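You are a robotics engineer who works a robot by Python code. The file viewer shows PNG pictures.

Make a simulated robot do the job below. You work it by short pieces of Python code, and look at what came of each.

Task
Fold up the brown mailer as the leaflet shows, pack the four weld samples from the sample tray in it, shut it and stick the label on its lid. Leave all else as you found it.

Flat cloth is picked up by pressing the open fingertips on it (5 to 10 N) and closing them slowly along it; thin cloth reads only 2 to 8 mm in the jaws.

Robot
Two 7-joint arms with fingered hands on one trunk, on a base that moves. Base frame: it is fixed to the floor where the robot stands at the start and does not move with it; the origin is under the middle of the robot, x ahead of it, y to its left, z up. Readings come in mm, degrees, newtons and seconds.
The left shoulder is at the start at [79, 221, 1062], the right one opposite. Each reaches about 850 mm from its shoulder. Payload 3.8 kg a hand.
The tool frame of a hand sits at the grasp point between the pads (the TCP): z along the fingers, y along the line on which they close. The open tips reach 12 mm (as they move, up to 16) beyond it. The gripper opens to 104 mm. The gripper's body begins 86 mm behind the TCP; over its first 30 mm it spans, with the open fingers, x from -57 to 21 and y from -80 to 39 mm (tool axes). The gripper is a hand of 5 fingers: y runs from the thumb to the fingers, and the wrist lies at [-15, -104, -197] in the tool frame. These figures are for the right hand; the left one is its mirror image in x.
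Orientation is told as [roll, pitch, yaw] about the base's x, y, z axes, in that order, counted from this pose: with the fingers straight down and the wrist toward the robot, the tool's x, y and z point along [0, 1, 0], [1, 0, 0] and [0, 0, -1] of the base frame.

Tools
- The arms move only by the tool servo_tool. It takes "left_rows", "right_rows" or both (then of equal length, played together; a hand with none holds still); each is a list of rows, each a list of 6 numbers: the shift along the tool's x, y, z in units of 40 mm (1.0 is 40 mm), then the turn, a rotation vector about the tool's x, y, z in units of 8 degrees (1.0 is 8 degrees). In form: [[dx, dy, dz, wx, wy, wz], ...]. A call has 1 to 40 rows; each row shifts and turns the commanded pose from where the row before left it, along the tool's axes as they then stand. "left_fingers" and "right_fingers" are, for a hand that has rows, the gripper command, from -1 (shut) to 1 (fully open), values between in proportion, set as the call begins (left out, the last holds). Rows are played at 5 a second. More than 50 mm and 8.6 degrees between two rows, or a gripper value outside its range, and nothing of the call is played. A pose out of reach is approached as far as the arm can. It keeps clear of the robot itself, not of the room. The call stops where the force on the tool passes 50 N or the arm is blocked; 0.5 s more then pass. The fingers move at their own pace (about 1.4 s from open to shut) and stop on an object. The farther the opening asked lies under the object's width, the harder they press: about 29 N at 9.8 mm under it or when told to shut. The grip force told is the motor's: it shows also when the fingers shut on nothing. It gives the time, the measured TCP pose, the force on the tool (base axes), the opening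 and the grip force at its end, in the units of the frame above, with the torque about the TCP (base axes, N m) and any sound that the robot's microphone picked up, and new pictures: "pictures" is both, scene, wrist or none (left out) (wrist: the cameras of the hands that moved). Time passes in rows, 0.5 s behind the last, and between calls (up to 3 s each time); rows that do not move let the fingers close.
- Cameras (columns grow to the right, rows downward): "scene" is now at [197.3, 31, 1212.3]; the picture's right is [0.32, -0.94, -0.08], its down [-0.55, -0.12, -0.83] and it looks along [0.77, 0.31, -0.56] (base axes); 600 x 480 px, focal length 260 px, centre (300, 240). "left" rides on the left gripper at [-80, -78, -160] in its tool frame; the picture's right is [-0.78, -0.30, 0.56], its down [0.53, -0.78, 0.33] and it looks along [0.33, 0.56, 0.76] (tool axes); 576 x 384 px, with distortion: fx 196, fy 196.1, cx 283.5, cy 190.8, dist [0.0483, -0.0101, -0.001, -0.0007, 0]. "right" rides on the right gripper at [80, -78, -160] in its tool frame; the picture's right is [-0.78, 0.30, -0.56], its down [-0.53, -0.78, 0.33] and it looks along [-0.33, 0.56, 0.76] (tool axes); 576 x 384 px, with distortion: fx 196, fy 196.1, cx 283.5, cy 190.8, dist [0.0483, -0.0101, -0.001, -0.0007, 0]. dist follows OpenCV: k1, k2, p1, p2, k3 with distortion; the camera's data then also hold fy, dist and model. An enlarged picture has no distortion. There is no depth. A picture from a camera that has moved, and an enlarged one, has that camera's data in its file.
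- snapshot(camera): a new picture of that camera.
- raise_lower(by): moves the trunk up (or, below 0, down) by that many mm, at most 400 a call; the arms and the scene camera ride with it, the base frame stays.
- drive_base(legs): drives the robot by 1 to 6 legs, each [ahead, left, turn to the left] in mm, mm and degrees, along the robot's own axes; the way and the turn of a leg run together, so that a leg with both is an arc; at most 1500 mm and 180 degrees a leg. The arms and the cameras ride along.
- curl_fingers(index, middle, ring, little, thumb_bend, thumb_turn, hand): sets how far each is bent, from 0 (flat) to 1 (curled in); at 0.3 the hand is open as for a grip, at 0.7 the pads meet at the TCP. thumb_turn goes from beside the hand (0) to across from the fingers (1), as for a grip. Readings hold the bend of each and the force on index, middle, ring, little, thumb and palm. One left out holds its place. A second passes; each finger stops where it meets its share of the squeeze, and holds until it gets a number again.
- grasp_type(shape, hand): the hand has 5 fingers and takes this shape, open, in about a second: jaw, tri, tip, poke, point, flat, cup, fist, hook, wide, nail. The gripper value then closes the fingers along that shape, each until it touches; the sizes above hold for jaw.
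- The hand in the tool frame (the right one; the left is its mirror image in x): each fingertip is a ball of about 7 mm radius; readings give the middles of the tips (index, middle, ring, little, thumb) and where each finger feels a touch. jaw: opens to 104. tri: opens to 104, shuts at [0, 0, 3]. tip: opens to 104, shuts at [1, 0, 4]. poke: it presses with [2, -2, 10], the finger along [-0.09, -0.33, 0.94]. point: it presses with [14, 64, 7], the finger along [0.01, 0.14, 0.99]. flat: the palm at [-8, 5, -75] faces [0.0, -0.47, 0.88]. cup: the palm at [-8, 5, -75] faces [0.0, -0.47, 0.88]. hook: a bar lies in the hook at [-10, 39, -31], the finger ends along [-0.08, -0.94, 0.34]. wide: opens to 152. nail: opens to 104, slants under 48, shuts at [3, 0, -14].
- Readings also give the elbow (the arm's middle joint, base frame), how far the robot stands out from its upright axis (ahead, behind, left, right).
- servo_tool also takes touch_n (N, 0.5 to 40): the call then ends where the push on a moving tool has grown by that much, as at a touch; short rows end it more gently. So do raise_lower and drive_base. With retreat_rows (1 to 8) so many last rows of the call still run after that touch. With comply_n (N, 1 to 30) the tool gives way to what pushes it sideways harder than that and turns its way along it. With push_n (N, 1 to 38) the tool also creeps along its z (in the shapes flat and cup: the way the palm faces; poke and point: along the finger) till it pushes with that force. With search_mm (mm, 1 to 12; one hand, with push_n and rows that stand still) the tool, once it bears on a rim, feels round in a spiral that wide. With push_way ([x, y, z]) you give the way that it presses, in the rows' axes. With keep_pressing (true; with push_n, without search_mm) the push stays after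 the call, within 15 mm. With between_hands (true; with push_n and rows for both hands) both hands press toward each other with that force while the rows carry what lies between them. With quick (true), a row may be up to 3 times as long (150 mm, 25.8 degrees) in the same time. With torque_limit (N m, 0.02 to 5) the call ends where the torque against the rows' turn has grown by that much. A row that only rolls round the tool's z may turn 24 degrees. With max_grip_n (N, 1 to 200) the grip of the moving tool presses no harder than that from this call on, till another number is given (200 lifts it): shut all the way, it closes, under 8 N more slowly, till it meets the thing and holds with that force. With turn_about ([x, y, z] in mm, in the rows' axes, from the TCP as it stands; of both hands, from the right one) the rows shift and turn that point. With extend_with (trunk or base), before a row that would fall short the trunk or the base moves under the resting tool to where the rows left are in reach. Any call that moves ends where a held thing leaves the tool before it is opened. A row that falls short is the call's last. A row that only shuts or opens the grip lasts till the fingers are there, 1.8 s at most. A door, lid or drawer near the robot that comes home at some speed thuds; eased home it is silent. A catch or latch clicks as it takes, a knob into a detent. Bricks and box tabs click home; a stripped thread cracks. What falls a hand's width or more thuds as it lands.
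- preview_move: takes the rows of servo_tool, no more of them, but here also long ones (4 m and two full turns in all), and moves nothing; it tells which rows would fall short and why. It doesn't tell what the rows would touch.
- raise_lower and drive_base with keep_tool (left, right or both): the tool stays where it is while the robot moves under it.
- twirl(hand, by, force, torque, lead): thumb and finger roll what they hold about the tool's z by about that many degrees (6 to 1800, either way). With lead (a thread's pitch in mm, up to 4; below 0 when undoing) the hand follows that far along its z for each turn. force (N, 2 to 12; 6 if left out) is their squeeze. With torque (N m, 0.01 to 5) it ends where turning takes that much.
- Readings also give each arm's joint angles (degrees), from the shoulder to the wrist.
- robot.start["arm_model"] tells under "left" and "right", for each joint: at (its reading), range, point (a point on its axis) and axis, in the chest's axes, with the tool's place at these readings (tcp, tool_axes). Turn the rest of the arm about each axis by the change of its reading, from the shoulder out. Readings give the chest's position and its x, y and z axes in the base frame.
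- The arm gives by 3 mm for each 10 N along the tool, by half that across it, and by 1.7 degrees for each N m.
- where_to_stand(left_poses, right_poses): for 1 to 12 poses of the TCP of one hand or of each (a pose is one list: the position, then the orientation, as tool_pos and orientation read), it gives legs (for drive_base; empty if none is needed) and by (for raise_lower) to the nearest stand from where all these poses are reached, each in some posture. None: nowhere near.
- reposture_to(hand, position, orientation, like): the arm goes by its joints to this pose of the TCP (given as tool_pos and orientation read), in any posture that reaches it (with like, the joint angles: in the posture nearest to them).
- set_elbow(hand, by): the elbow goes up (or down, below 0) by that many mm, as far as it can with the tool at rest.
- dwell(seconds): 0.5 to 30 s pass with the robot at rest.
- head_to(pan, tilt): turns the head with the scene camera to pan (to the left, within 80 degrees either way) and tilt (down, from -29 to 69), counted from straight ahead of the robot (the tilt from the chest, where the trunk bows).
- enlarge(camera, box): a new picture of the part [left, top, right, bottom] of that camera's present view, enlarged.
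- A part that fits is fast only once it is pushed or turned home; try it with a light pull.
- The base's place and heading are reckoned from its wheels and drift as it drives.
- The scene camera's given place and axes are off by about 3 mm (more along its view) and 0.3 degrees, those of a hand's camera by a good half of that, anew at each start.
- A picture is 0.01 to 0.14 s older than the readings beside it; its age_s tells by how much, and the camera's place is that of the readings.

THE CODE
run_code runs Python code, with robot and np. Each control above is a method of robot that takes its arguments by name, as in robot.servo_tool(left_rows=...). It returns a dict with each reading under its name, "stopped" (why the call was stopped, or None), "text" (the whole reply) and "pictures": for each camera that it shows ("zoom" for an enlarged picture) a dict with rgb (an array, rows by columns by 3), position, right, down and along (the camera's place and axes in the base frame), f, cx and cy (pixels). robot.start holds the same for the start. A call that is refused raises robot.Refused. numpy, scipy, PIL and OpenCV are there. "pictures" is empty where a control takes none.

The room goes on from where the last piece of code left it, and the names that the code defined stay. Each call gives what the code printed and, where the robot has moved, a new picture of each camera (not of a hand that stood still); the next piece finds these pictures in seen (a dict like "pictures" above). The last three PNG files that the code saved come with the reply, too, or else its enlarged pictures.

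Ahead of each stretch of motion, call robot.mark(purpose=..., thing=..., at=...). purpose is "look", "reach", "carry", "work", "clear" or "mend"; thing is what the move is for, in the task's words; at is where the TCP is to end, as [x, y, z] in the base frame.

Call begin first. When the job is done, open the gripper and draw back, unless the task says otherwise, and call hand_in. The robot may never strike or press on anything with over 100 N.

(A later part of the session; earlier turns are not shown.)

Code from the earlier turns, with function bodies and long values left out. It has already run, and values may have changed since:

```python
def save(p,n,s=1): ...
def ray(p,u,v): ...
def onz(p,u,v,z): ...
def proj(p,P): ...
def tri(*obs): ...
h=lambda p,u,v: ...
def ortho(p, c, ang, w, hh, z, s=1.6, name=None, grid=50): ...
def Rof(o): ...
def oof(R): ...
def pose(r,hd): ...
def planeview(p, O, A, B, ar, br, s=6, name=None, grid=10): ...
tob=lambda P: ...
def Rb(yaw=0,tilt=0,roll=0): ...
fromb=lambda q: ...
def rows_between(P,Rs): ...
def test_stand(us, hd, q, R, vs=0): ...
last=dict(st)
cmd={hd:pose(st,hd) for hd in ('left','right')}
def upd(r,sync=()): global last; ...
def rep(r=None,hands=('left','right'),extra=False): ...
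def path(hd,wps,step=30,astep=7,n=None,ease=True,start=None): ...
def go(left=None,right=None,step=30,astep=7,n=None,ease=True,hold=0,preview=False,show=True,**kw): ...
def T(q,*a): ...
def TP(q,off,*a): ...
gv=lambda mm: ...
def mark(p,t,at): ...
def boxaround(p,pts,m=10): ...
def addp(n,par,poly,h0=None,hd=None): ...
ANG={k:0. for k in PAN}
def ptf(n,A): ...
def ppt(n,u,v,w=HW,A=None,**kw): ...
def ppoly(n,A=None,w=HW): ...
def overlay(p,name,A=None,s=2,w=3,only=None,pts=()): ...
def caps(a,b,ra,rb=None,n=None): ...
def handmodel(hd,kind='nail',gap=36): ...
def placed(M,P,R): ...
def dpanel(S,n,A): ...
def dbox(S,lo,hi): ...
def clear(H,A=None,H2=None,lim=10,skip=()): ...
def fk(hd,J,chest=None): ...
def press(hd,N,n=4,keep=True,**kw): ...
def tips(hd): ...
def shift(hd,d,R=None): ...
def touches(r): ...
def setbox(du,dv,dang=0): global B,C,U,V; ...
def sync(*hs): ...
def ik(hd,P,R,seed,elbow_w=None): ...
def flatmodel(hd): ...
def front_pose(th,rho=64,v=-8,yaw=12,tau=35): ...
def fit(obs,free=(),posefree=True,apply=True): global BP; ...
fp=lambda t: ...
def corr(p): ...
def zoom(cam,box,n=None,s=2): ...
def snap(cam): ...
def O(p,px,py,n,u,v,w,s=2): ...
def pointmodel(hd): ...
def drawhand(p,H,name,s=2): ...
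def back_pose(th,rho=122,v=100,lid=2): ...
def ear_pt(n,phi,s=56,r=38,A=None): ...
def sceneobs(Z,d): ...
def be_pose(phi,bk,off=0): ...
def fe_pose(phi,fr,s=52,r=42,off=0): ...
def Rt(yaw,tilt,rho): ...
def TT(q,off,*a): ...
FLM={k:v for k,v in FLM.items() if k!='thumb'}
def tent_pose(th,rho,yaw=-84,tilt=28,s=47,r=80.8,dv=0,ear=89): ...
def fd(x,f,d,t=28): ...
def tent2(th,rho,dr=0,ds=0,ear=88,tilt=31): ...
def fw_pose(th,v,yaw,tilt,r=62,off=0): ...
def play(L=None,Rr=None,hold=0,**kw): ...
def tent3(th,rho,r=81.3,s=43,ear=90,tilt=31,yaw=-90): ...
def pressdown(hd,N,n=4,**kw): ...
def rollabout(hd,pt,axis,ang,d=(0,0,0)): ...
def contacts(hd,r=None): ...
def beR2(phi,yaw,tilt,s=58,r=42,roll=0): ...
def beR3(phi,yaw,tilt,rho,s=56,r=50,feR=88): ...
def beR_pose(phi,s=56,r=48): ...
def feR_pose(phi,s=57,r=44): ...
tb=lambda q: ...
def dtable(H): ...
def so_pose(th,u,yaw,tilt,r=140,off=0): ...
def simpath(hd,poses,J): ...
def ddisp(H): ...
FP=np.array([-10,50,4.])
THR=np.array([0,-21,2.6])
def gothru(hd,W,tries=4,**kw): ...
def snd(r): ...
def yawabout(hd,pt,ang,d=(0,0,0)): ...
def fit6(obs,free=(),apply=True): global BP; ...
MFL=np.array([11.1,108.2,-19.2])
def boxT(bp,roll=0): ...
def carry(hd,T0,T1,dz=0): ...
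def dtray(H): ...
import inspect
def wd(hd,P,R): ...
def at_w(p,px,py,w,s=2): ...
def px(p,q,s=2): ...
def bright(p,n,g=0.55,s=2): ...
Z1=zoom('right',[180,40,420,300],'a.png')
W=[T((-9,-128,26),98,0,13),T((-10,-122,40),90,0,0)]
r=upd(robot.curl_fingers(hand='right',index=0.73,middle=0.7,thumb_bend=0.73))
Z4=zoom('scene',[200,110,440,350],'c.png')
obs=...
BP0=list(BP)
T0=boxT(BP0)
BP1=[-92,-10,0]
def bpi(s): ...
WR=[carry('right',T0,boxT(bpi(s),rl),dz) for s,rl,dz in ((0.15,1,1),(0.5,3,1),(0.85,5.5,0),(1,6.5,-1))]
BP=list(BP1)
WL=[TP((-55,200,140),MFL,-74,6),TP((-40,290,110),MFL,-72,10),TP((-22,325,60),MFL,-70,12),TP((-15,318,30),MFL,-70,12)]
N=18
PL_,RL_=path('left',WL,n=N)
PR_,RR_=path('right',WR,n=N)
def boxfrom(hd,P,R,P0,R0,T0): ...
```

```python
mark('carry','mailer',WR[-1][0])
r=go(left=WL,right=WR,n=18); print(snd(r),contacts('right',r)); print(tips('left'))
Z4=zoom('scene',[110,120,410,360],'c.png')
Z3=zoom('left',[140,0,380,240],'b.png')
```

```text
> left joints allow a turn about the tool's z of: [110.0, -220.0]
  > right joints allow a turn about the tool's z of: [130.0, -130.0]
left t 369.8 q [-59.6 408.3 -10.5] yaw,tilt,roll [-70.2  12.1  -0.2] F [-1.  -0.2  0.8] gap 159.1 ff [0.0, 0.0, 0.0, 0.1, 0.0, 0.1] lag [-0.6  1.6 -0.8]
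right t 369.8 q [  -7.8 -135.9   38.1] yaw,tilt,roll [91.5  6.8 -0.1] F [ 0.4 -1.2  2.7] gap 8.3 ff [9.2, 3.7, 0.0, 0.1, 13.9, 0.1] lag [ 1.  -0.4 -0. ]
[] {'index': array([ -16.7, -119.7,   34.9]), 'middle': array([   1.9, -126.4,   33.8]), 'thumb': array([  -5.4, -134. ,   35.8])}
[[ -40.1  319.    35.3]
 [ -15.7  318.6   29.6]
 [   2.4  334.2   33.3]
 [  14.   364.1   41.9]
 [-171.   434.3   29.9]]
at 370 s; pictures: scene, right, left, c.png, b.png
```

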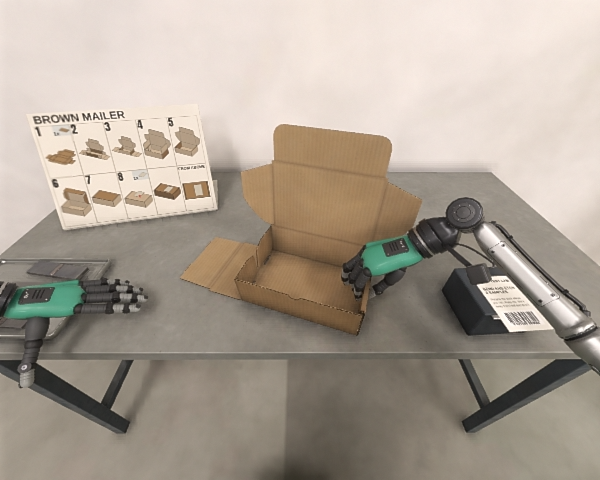

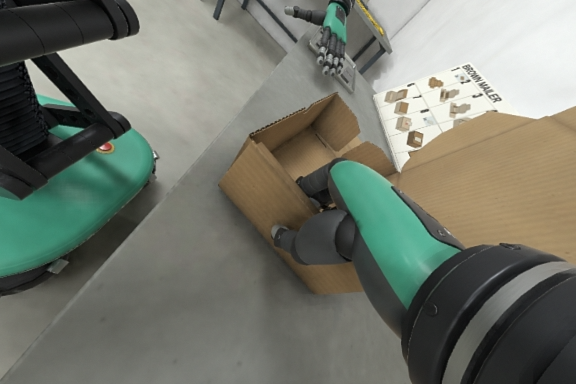

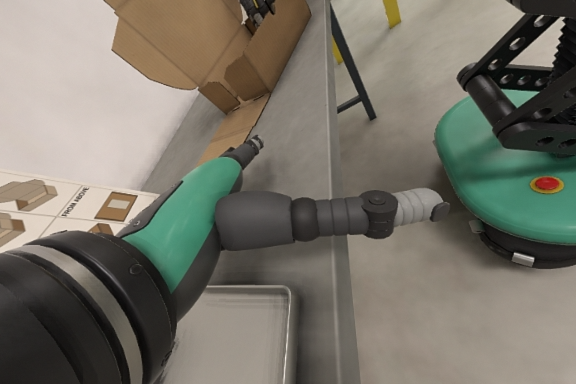

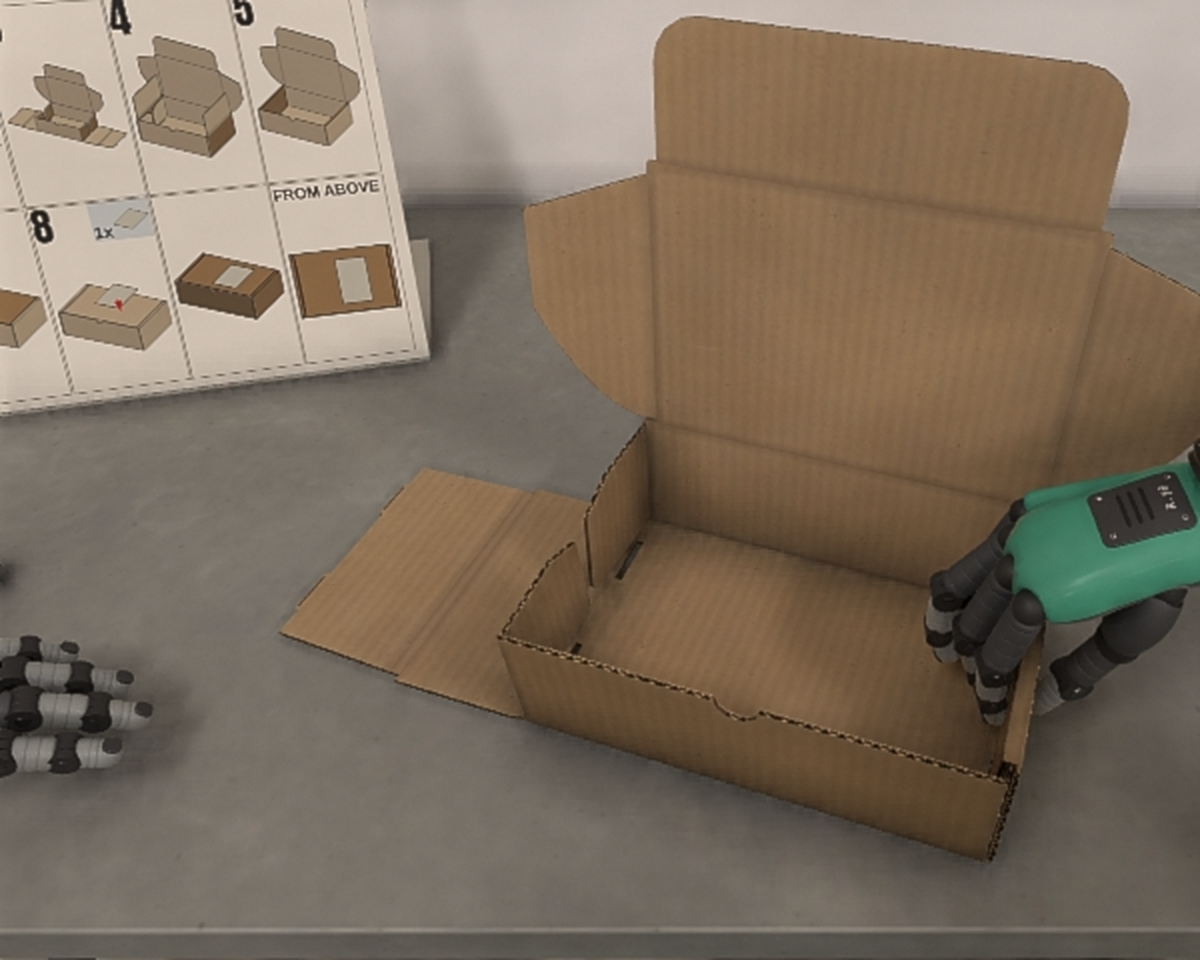

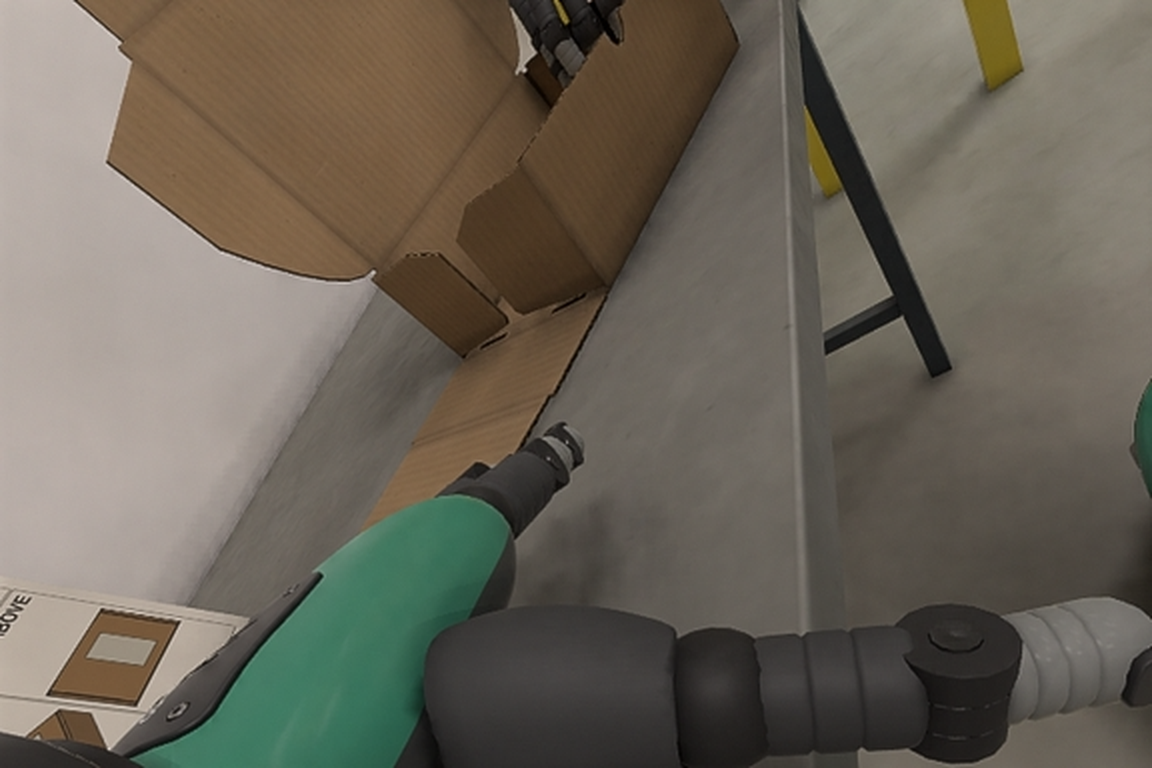

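```python
W=[rollabout('right',(-6,-128,35),(1,0,0),13,(0,0,1))]
r=go(right=W,astep=2.5,hold=2); print(snd(r),contacts('right',r))
Z4=zoom('scene',[110,120,410,360],'c.png')
Z3=zoom('left',[140,0,380,240],'b.png')
```

```text
> right joints allow a turn about the tool's z of: [150.0, -120.0]
right t 371.7 q [  -6.4 -135.9   36.9] yaw,tilt,roll [91.4 19.6 -0.3] F [ 1.4 -0.6  0.4] gap 7.2 ff [5.5, 4.6, 0.0, 0.3, 10.6, 0.0] lag [-0.3 -0.9  0.2]
[] {'index': array([ -13.5, -125.3,   37.6]), 'middle': array([   4.8, -125.2,   36.1]), 'thumb': array([  -3.6, -133.8,   34.3])}
at 372 s; pictures: scene, right, c.png, b.png
```

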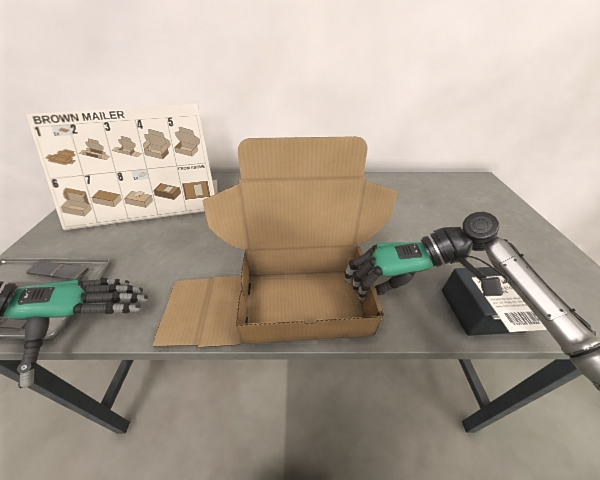

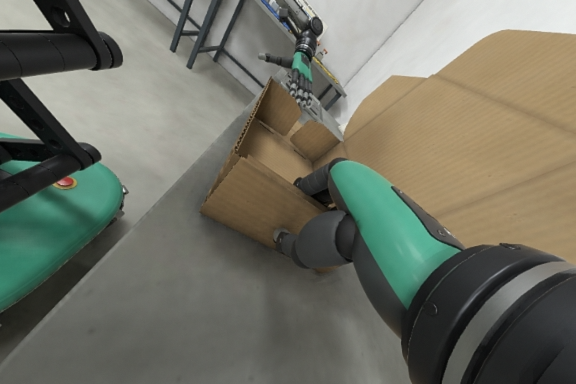

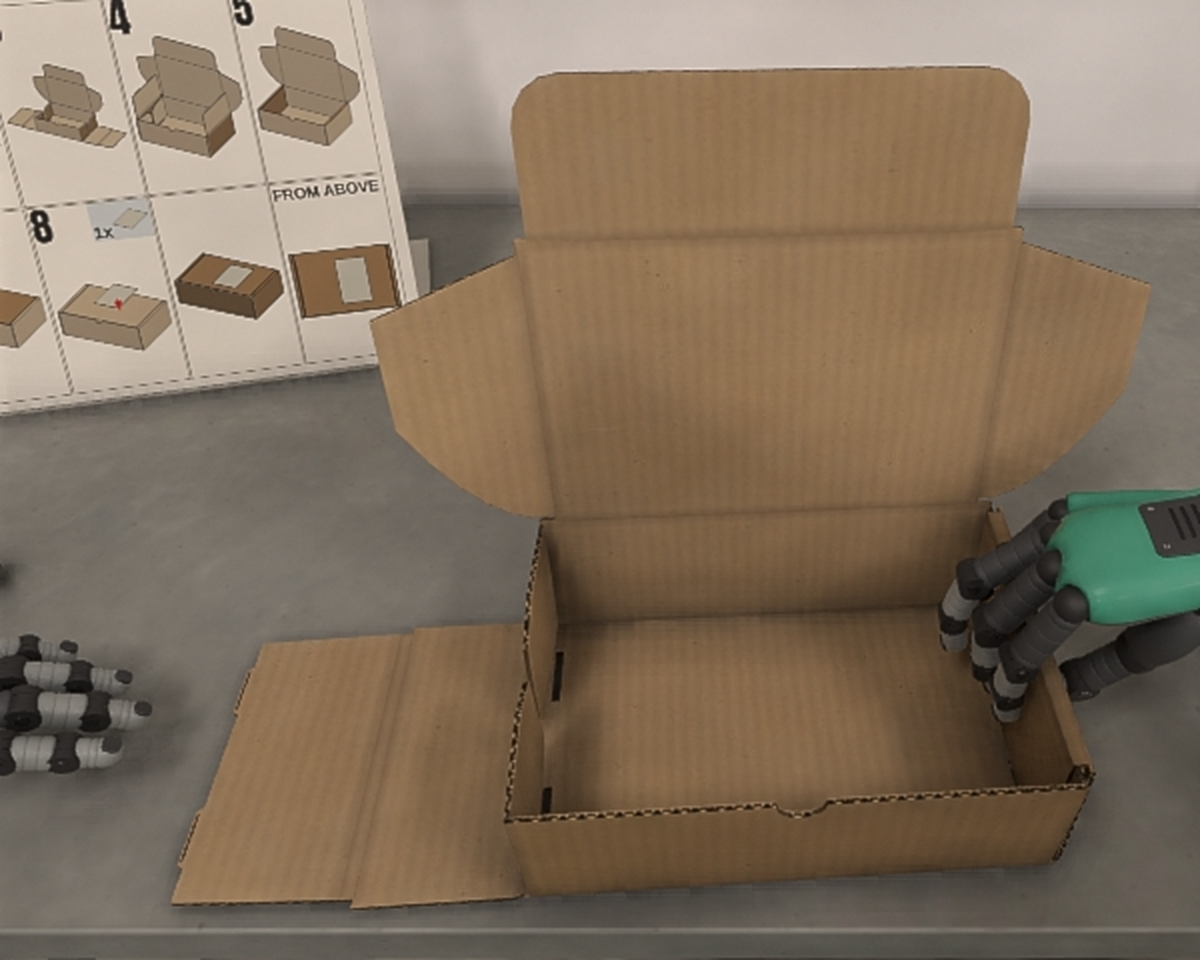

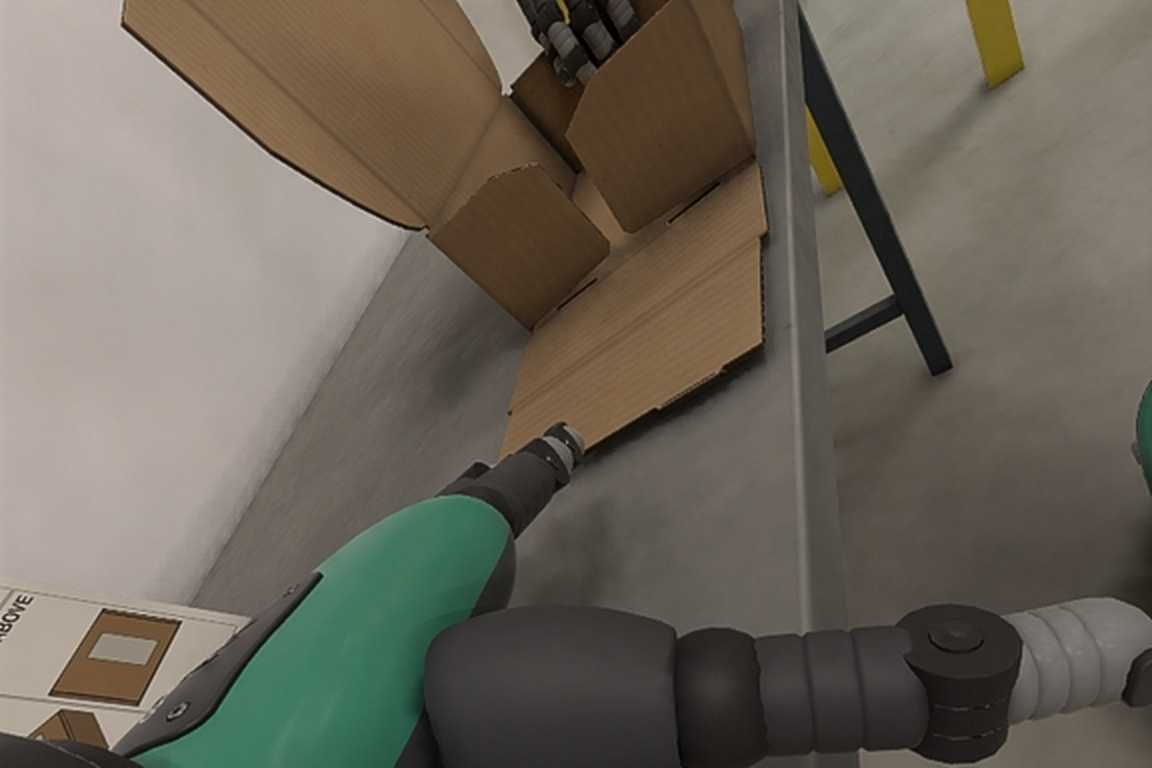

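```python
obs=[(Z4,263,644,2,'siL',76.5,286,3),(Z4,173,904,2,'siL',-76.5,286,1.5),(Z4,558,625,2,'base',79,120.5,3),(Z4,515,240,2,'lid',316.3,113.2,3),(Z4,1022,227,2,'lid',316.3,-113.2,3),(Z4,1058,862,2,'soR',-81.4,-124.6,0),(Z4,507,820,2,'front',-158.4,122.1,1.5),(Z4,1088,785,2,'front',-158.4,-122.1,1.5),
(Z3,763,345,2,'siL',-76.5,286,1.5),(Z3,767,234,2,'soL',-81.4,202.6,1.5),(Z3,510,413,2,'soL',81.4,202.6,1.5),(Z3,757,156,2,'front',-80.4,122.1,1.5),(Z3,124,20,2,'leL',287,182.7,1.5)]
fit6(obs,free=('soL','leL','lid'),apply=False)
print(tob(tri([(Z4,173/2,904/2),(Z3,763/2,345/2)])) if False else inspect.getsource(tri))
```

```text
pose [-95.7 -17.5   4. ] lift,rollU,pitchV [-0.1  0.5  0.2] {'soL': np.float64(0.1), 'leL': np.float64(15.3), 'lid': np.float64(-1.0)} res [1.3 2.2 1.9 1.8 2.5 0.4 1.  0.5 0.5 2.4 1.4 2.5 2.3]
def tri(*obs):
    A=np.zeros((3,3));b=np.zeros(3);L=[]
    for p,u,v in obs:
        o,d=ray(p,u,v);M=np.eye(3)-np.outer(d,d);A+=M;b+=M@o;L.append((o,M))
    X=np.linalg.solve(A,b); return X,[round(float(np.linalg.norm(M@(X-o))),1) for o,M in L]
at 372 s; pictures: none, as the robot has not moved
```

```python
W=[rollabout('right',(-6,-128,35),(1,0,0),4,(0,0,18))]
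r=go(right=W,step=5,hold=2); print(snd(r),contacts('right',r))
Z4=zoom('scene',[110,120,410,360],'c.png')
Z3=zoom('left',[140,0,380,240],'b.png')
```

```text
> right joints allow a turn about the tool's z of: [210.0, -120.0]
right t 373.3 q [  -6.2 -135.3   53.2] yaw,tilt,roll [91.4 23.7 -0.3] F [-0.6 -0.1 -1.7] gap 6.9 ff [5.5, 4.4, 0.0, 0.0, 9.7, 0.0] lag [-0.5 -1.6  1.3]
[] {'index': array([ -12.9, -125.9,   54.8]), 'middle': array([   5.7, -123.9,   52.7]), 'thumb': array([  -4.3, -132.7,   50.8])}
at 373 s; pictures: scene, right, c.png, b.png
```

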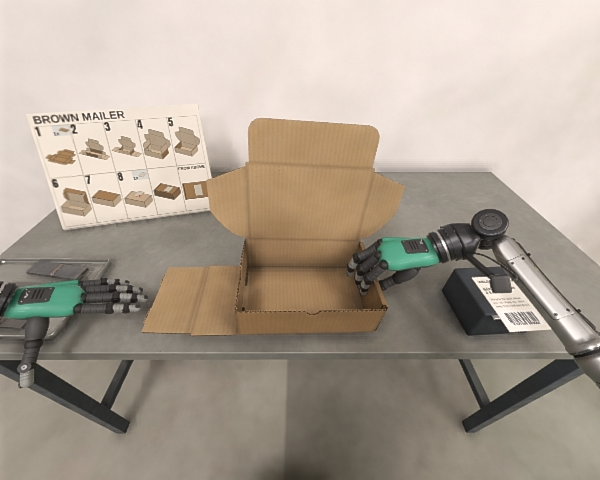

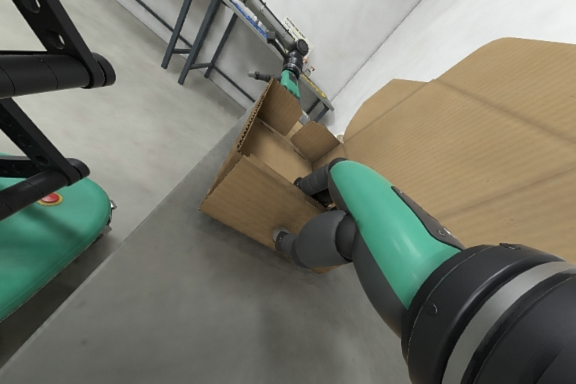

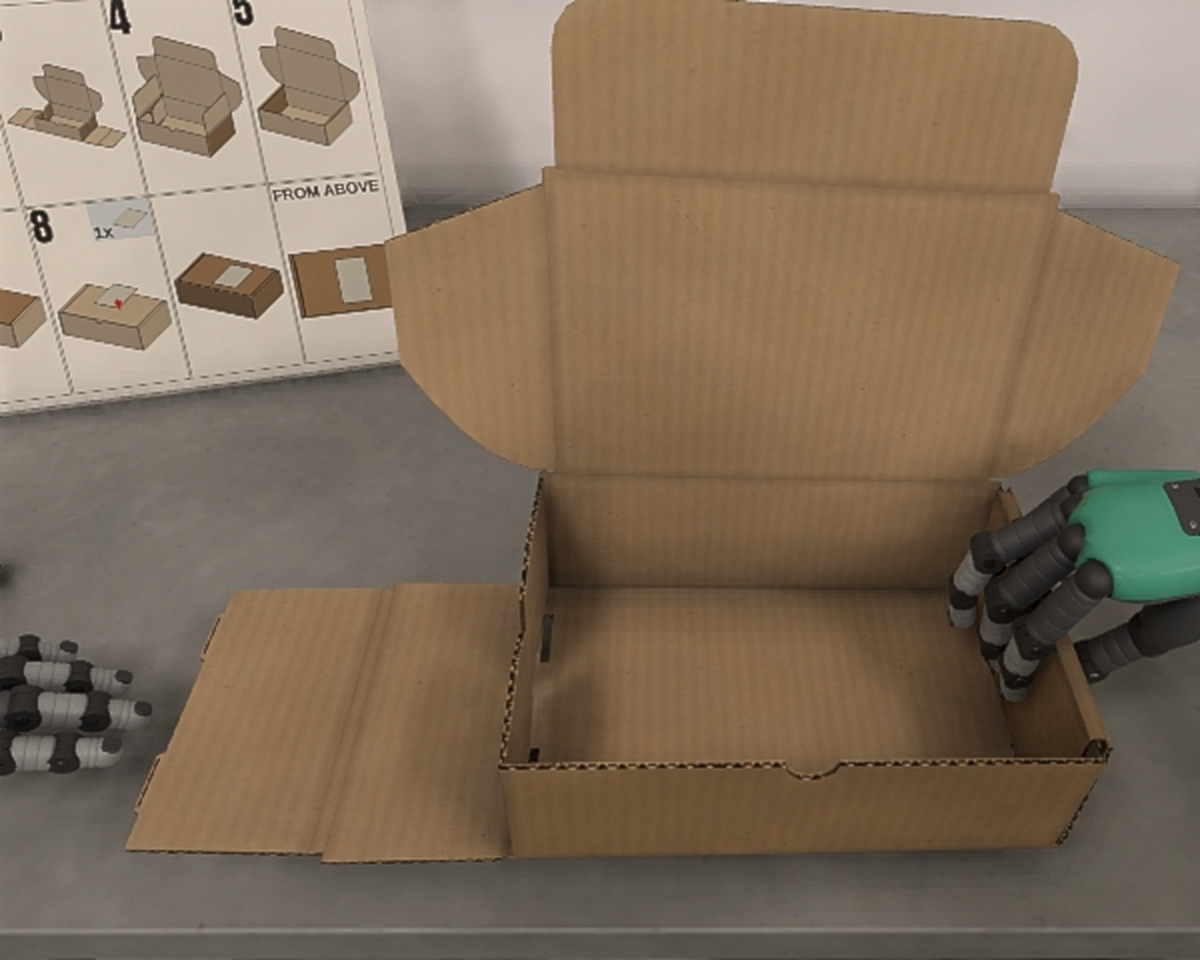

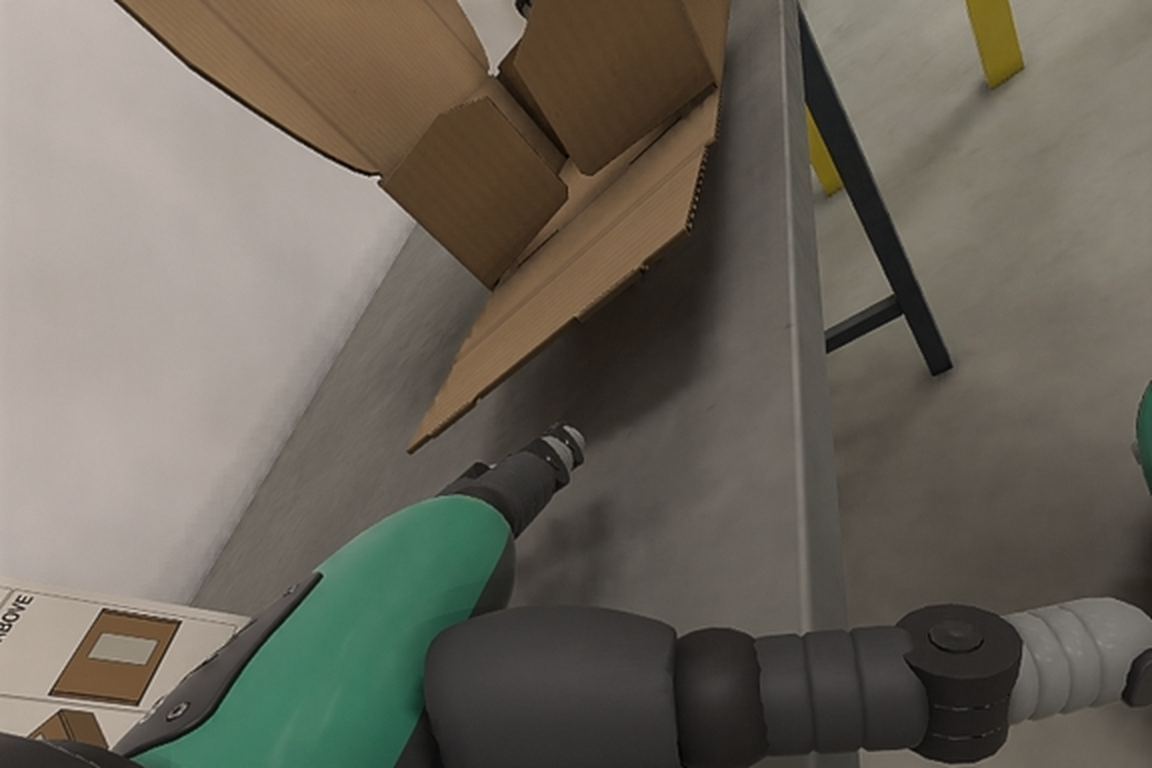

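```python
obs=[(Z4,236,591,2,'siL',76.5,286,3),(Z4,126,850,2,'siL',-76.5,286,1.5),(Z4,548,586,2,'base',79,120.5,3),(Z4,544,168,2,'lid',316.3,113.2,3),(Z4,1058,194,2,'lid',316.3,-113.2,3),(Z4,1060,846,2,'soR',-81.4,-124.6,0),(Z4,501,767,2,'front',-158.4,122.1,1.5),
(Z3,690,231,2,'siL',-76.5,286,1.5),(Z3,409,451,2,'siL',76.5,286,1.5),(Z3,717,85,2,'front',-80.4,122.1,1.5)]
fit6(obs,free=('soL','lid'),apply=False)
print(tob(tri((Z4,126/2,850/2),(Z3,690/2,231/2))[0]),tob(tri((Z4,236/2,591/2),(Z3,409/2,451/2))[0]))
```

```text
pose [-97.3 -15.6   3.9] lift,rollU,pitchV [27.5  4.9  1.2] {'soL': np.float64(-0.6), 'lid': np.float64(-0.5)} res [0.1 3.  1.3 0.7 0.3 0.6 0.7 1.2 2.7 1.6]
[-99.6 273.6  53.3] [ 51.2 283.   50. ]
at 373 s; pictures: none, as the robot has not moved
```

```python
WRd=[rollabout('right',(-6,-128,52),(1,0,0),-6,(0,0,-9)),rollabout('right',(-6,-128,52),(1,0,0),-16,(0,0,-18))]
BP=[-96,-17,3.5]; setbox(*BP); ANG.update(leL=15,lid=-1)
WL=[TP((-5,305,19),MFL,-72,12),TP((0,252,17),MFL,-74,12)]
mark('reach','left side flap of the mailer',WL[-1][0])
r=go(left=WL,step=18)
mark('carry','mailer',WRd[-1][0])
r=go(right=WRd,step=6,astep=4); print(contacts('right',r),contacts('left',r))
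r=upd(robot.curl_fingers(hand='right',index=0.25,middle=0.25,ring=0.25,little=0.25,thumb_bend=0.45)); rep(r,extra=True); print(tips('right'))
Z4=zoom('scene',[110,120,410,360],'c.png')
```

```text
> left joints allow a turn about the tool's z of: [130.0, -150.0]
left t 375.0 q [-39.5 345.5 -23.5] yaw,tilt,roll [-73.8  11.7  -0.2] F [-0.3  0.7  0.2] gap 159.1 ff [0.0, 0.0, 0.1, 0.0, 0.0, 0.1] lag [ 0.8  1.3 -0.8]
  > right joints allow a turn about the tool's z of: [140.0, -130.0]
right t 376.4 q [  -9.9 -127.7   37.5] yaw,tilt,roll [88.2  7.7  0. ] F [ 0.5 -0.1  1.9] gap 6.8 ff [3.1, 5.2, 0.1, 0.0, 8.2, 0.1] lag [-0.7 -0.8  1.4]
{'index': array([ -16.3, -117.8,   35.2]), 'middle': array([   2.3, -118.1,   32. ]), 'thumb': array([  -7.8, -126.9,   35.2])} {'middle': array([-12.9, 286. ,  51.4])}
left t 377.7 q [-39.5 345.7 -23.6] yaw,tilt,roll [-73.8  11.7  -0.2] F [-0.2 -0.3 -0.9] gap 160.8 ff [0.4, 0.0, 0.1, 0.0, 0.0, 0.0] lag [ 0.8  1.1 -0.7]
   tips [[-12.9, 101.8, -31.5], [9.2, 107.7, -19.5], [33.2, 97.9, -23.9], [54.2, 76.1, -37.5], [-96.2, -52.3, -52.2]] bend [0.0, 0.0, 0.0, 0.0, 0.16, 0.25] 
   J [-2.8, 56.8, 7.1, 99.4, 103.4, -71.6, -74.3] elbow [-391.6  506.5  171.3]
right t 377.7 q [  -9.4 -128.2   38. ] yaw,tilt,roll [88.   7.8 -0. ] F [-0.5 -0.7 -0.1] gap 82.9 ff [0.0, 0.0, 0.0, 0.0, 0.0, 0.1] lag [-1.2 -0.2  0.9]
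   tips [[6.0, 56.9, 2.8], [-10.5, 52.1, 7.5], [-28.0, 66.6, -2.3], [-44.6, 60.9, -21.4], [-7.8, -39.6, 2.1]] bend [0.32, 0.34, 0.25, 0.25, 0.44, 1.0] 
   J [40.6, 40.0, -28.2, 97.4, 89.0, -84.8, -60.2] elbow [-301.2 -364.3  143.6]
[[ -13.4  -71.3   42.9]
 [   2.9  -76.    37.6]
 [  20.9  -63.5   49.3]
 [  37.2  -72.4   67.5]
 [  -3.  -167.4   30.5]]
at 378 s; pictures: scene, right, left, c.png
```

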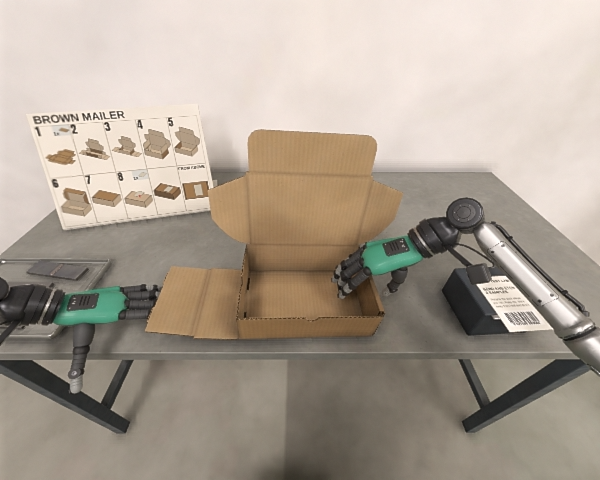

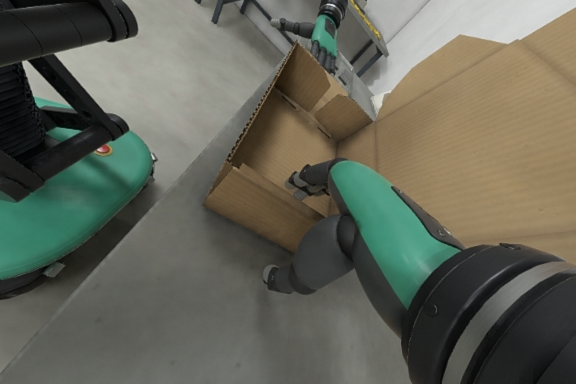

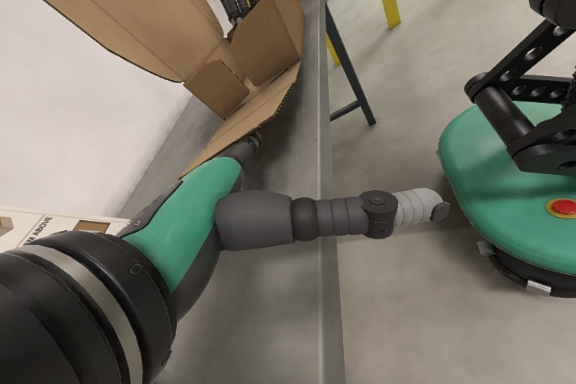

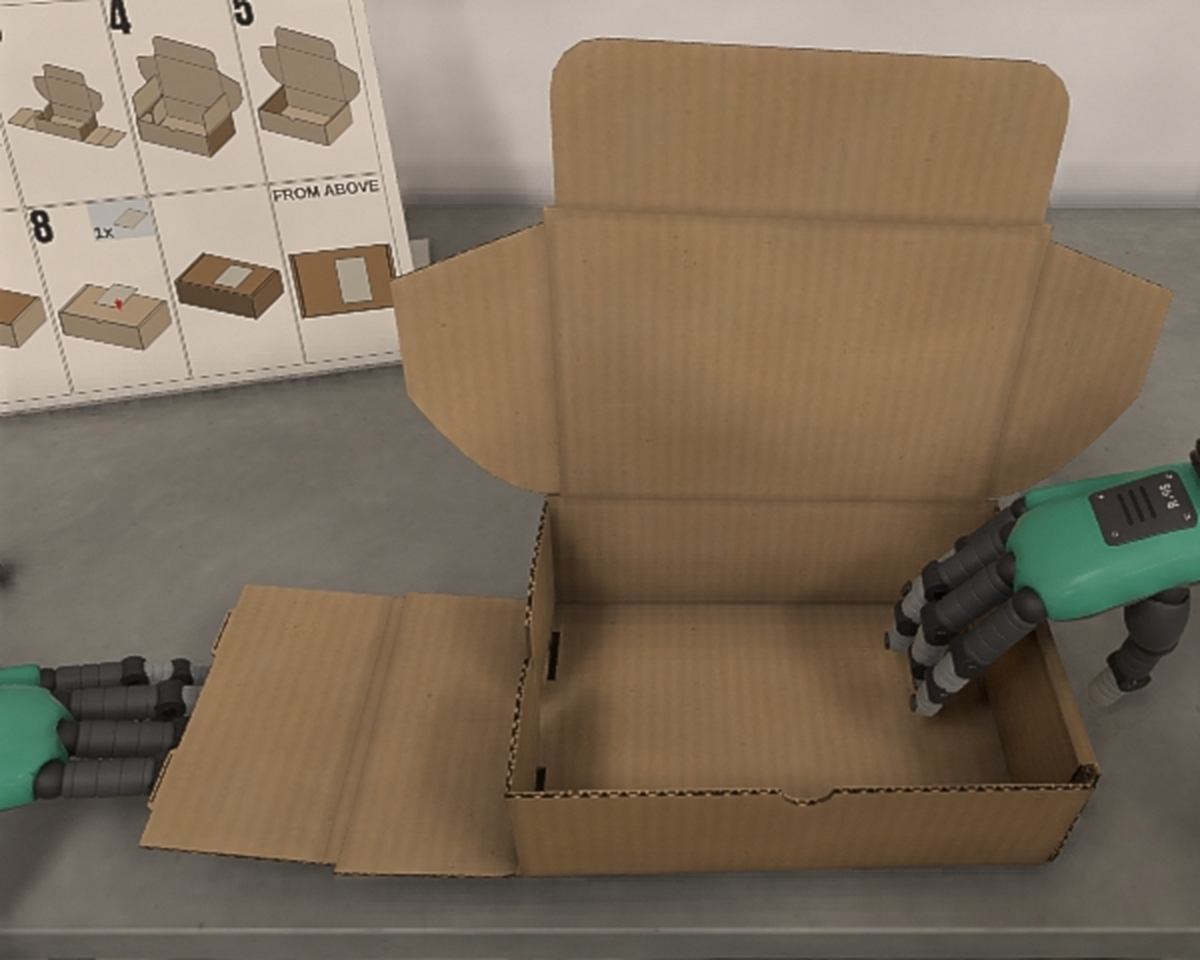

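```python
W=[T((-8,-122,36),88,-6,0),T((-6,-119,28),88,-12,0)]
mark('work','floor of the mailer (hold it down)',W[-1][0])
r=go(right=W,step=8,astep=5); print(contacts('right',r),tips('right'))
r=pressdown('right',17,n=6); print(contacts('right',r)); rep(r,('left',),extra=True)
Z4=zoom('scene',[110,120,410,360],'c.png')
Z3=zoom('left',[140,0,380,240],'b.png')
```

```text
> right joints allow a turn about the tool's z of: [120.0, -140.0]
right t 379.2 q [  -4.3 -118.8   26.1] yaw,tilt,roll [ 87.9 -11.7  -0.1] F [-0.8 -0.1  1.9] gap 90.1 ff [0.1, 2.3, 0.1, 0.1, 0.0, 0.1] lag [-1.7 -0.2  1.9]
{'middle': array([  6.7, -50. ,   2.1])} [[  -9.2  -56.3   12. ]
 [   9.   -53.3   11. ]
 [  26.   -54.2   14.9]
 [  41.9  -56.1   35.2]
 [   2.  -158.2   32.1]]
  > right joints allow a turn about the tool's z of: [150.0, -140.0]
right t 380.9 q [  -4.2 -116.3   24.1] yaw,tilt,roll [87.7 -9.7 -0.7] F [-0.1 -3.  15.9] gap 90.3 ff [0.1, 15.9, 0.0, 0.0, 0.0, 0.0] lag [0. 0. 0.]
{'middle': array([  7.2, -47.4,   2.5])}
  > right joints allow a turn about the tool's z of: [150.0, -140.0]
left t 380.9 q [-39.6 346.8 -22.6] yaw,tilt,roll [-73.8  11.7  -0.1] F [ 0.5  1.2 -0.6] gap 157.8 ff [0.1, 0.7, 0.0, 0.0, 0.0, 0.1] lag [ 0.8  0.1 -1.7]
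   tips [[-11.6, 96.4, -23.4], [11.2, 110.1, -24.3], [33.2, 97.9, -23.9], [54.2, 76.1, -37.5], [-96.2, -52.3, -52.2]] bend [0.0, 0.0, 0.0, 0.0, 0.16, 0.25] 
   J [-2.8, 56.8, 7.0, 99.4, 103.4, -71.7, -74.3] elbow [-391.6  506.5  171.3]
at 381 s; pictures: scene, right, left, c.png, b.png
```

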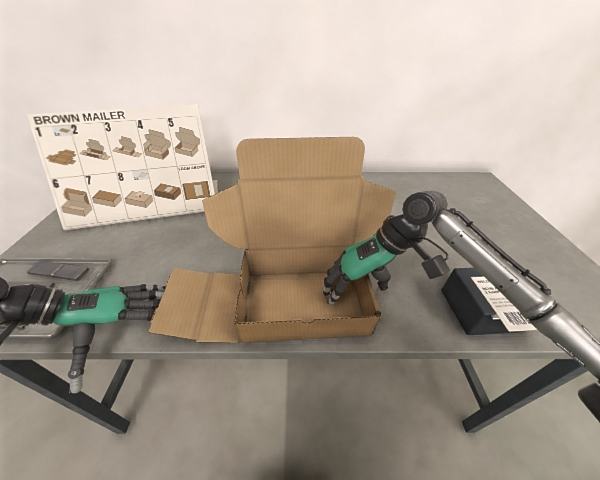

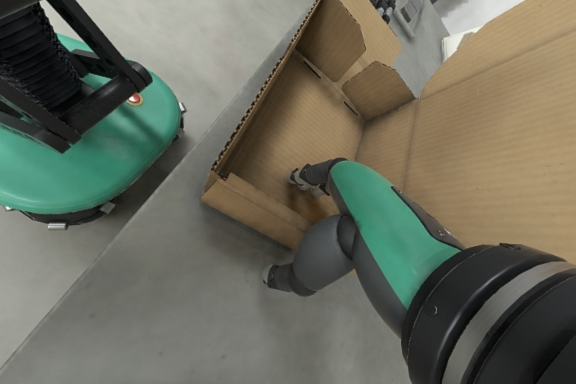

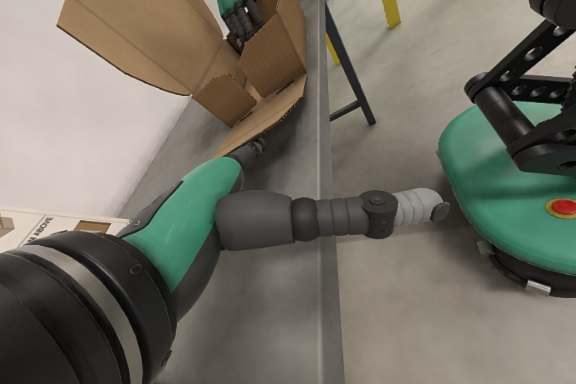

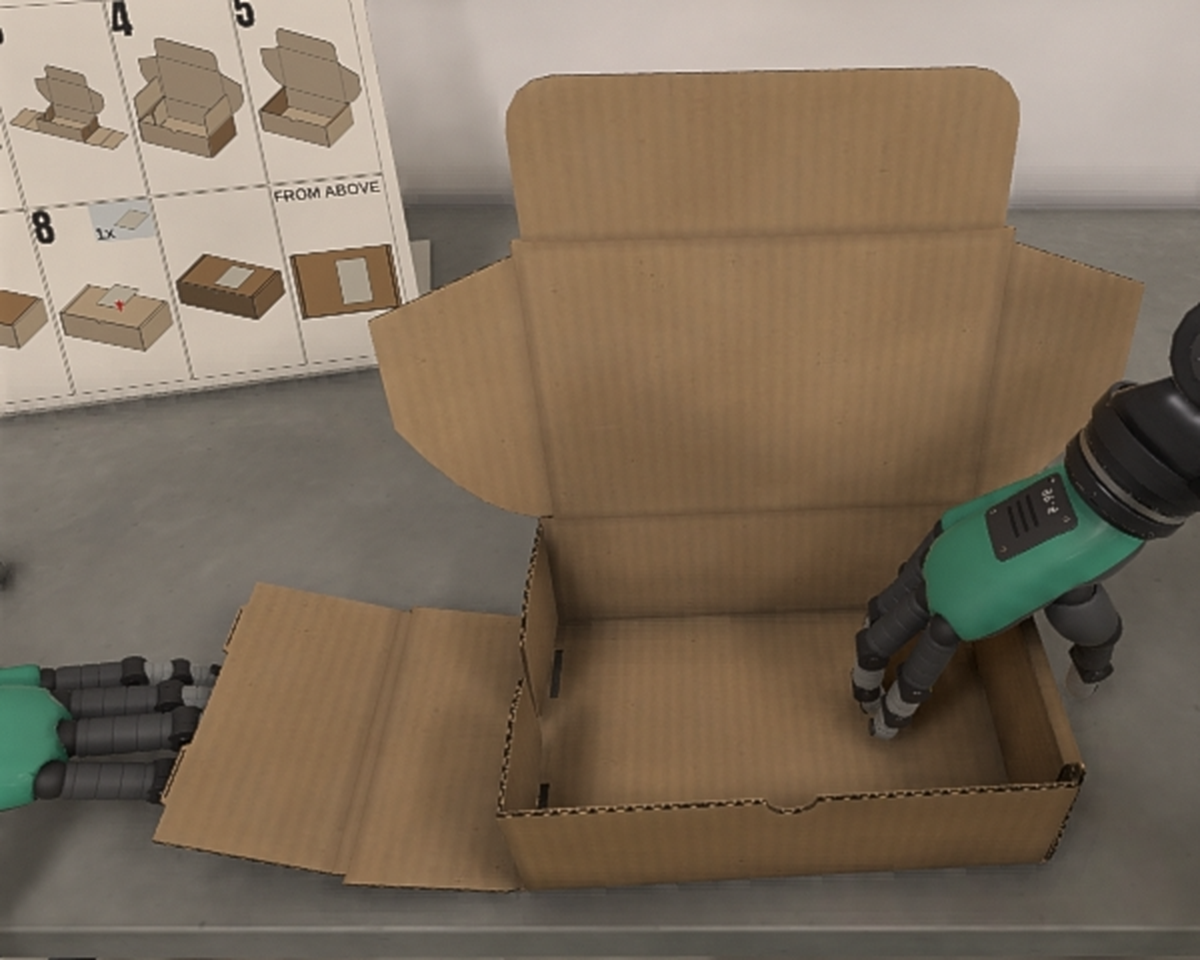

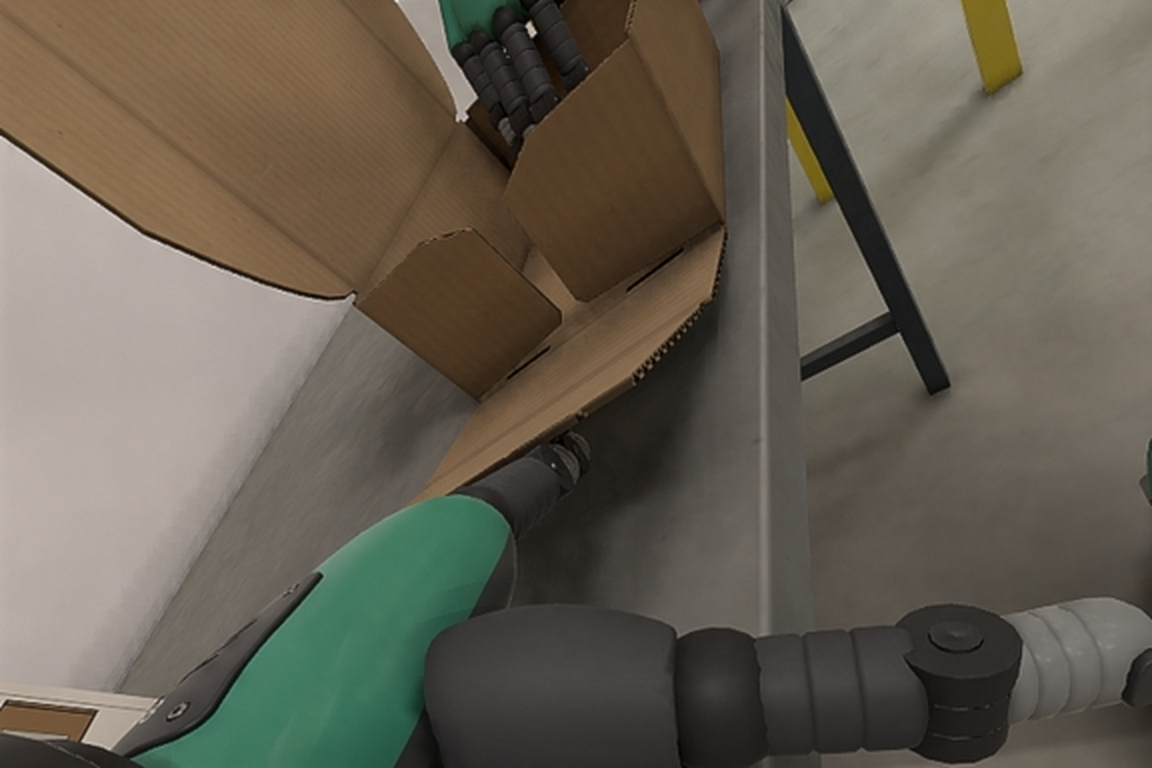

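```python
obs=[(Z4,557,621,2,'base',79,120.5,3),(Z4,512,240,2,'lid',316.3,113.2,3),(Z4,1015,227,2,'lid',316.3,-113.2,3),(Z4,1047,861,2,'soR',-81.4,-124.6,0),(Z4,499,814,2,'front',-158.4,122.1,1.5),(Z4,1078,783,2,'front',-158.4,-122.1,1.5),(Z4,521,890,2,'front',-80.4,122.1,0),
(Z4,258,583,2,'siL',76.5,286,3),(Z4,153,842,2,'siL',-76.5,286,1.5),(Z4,344,883,2,'soL',-81.4,202.6,1.5),(Z4,369,321,2,'leL',287,182.7,3),
(Z3,725,224,2,'front',-80.4,122.1,1.5),(Z3,480,399,2,'back',80.4,122.1,1.5),(Z3,634,380,2,'siL',-76.5,286,1.5),(Z3,710,300,2,'soL',-81.4,202.6,1.5),(Z3,503,190,2,'feL',-140,198.6,1.5),(Z3,470,229,2,'beL',140,198.6,1.5)]
fit(obs,free=('soL','srL','lid','leL','feL','beL'))
rep()
def fl(th,r=122,yaw=-78,tilt=14,u=-5):
    t=np.radians(th); return TP((u,124.6+r*np.cos(t)+8.5*np.sin(t),1.5+r*np.sin(t)-8.5*np.cos(t)),MFL,yaw,tilt)
WL=[fl(th,123,-75-th/9,12+th/12) for th in (20,32,44,56,68,80,90,97)]
HR=placed(handmodel('right','jaw',90),*pose(last,'right'))
for w in WL: print([c for c in clear(placed(FLM,*w),H2=HR,lim=10,skip=('soL','srL','siL'))][:3],wd('left',*w),end='; ')
go(left=WL,preview=True)
```

```text
pose [-94.3 -14.7   2.9] {'soL': np.float64(8.6), 'srL': np.float64(13.9), 'lid': np.float64(-1.1), 'leL': np.float64(13.5), 'feL': np.float64(93.2), 'beL': np.float64(86.9)} res [1.5 0.7 1.8 0.8 1.7 1.4 1.9 1.8 2.8 1.5 0.7 2.3 0.4 3.5 1.5 1.4 2.1]
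  > right joints allow a turn about the tool's z of: [150.0, -140.0]
left t 380.9 q [-45.1 344.1 -22.6] yaw,tilt,roll [-73.2  11.7  -0.1] F [ 0.5  1.2 -0.6] gap 157.8 ff [0.1, 0.7, 0.0, 0.0, 0.0, 0.1] lag [ 0.8  0.1 -1.7]
right t 380.9 q [  -4.8 -118.6   24.1] yaw,tilt,roll [88.3 -9.7 -0.7] F [-0.  -3.  15.9] gap 90.3 ff [0.1, 15.9, 0.0, 0.0, 0.0, 0.0] lag [0. 0. 0.]
[] 456; [] 450; [] 443; [] 437; [] 430; [] 426; [] 424; [] 423; 7 rows: every row is in reach
left fingertips at the last pose, as now bent (base frame): [[533.0, 436.0, 926.0], [558.0, 434.0, 920.0], [576.0, 448.0, 926.0], [589.0, 479.0, 931.0], [406.0, 550.0, 901.0]]
at 381 s; pictures: scene
```

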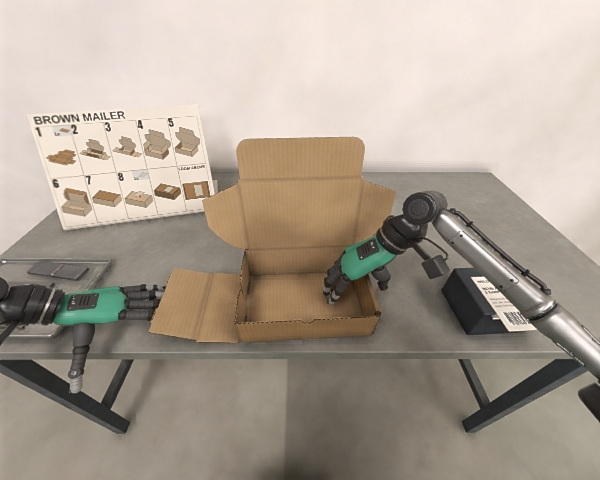

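```python
mark('work','left side wall of the mailer',WL[-1][0])
r=gothru('left',WL,step=14); print(contacts('left',r)); rep(r,('right',))
Z4=zoom('scene',[110,120,410,360],'c.png')
Z1=zoom('right',[270,0,450,160],'b.png')
```

```text
> left joints allow a turn about the tool's z of: [130.0, -200.0]
left t 384.6 q [-23.6 212.3  71.8] yaw,tilt,roll [-85.9  20.1   0.4] F [-0.7  1.5  1.5] gap 157.7 ff [0.0, 1.7, 0.0, 0.0, 0.1, 0.1] lag [ 0.5 -0.3 -2.4]
{'middle': array([ -5. , 109.9, 138.7])}
  > left joints allow a turn about the tool's z of: [130.0, -200.0]
right t 384.6 q [  -5.  -118.2   23.9] yaw,tilt,roll [88.4 -9.4 -0.8] F [ 0.2 -2.9 16.3] gap 90.3 ff [0.0, 16.7, 0.0, 0.0, 0.1, 0.0] lag [ 0.2 -0.5  0.2]
at 385 s; pictures: scene, left, c.png, b.png
```

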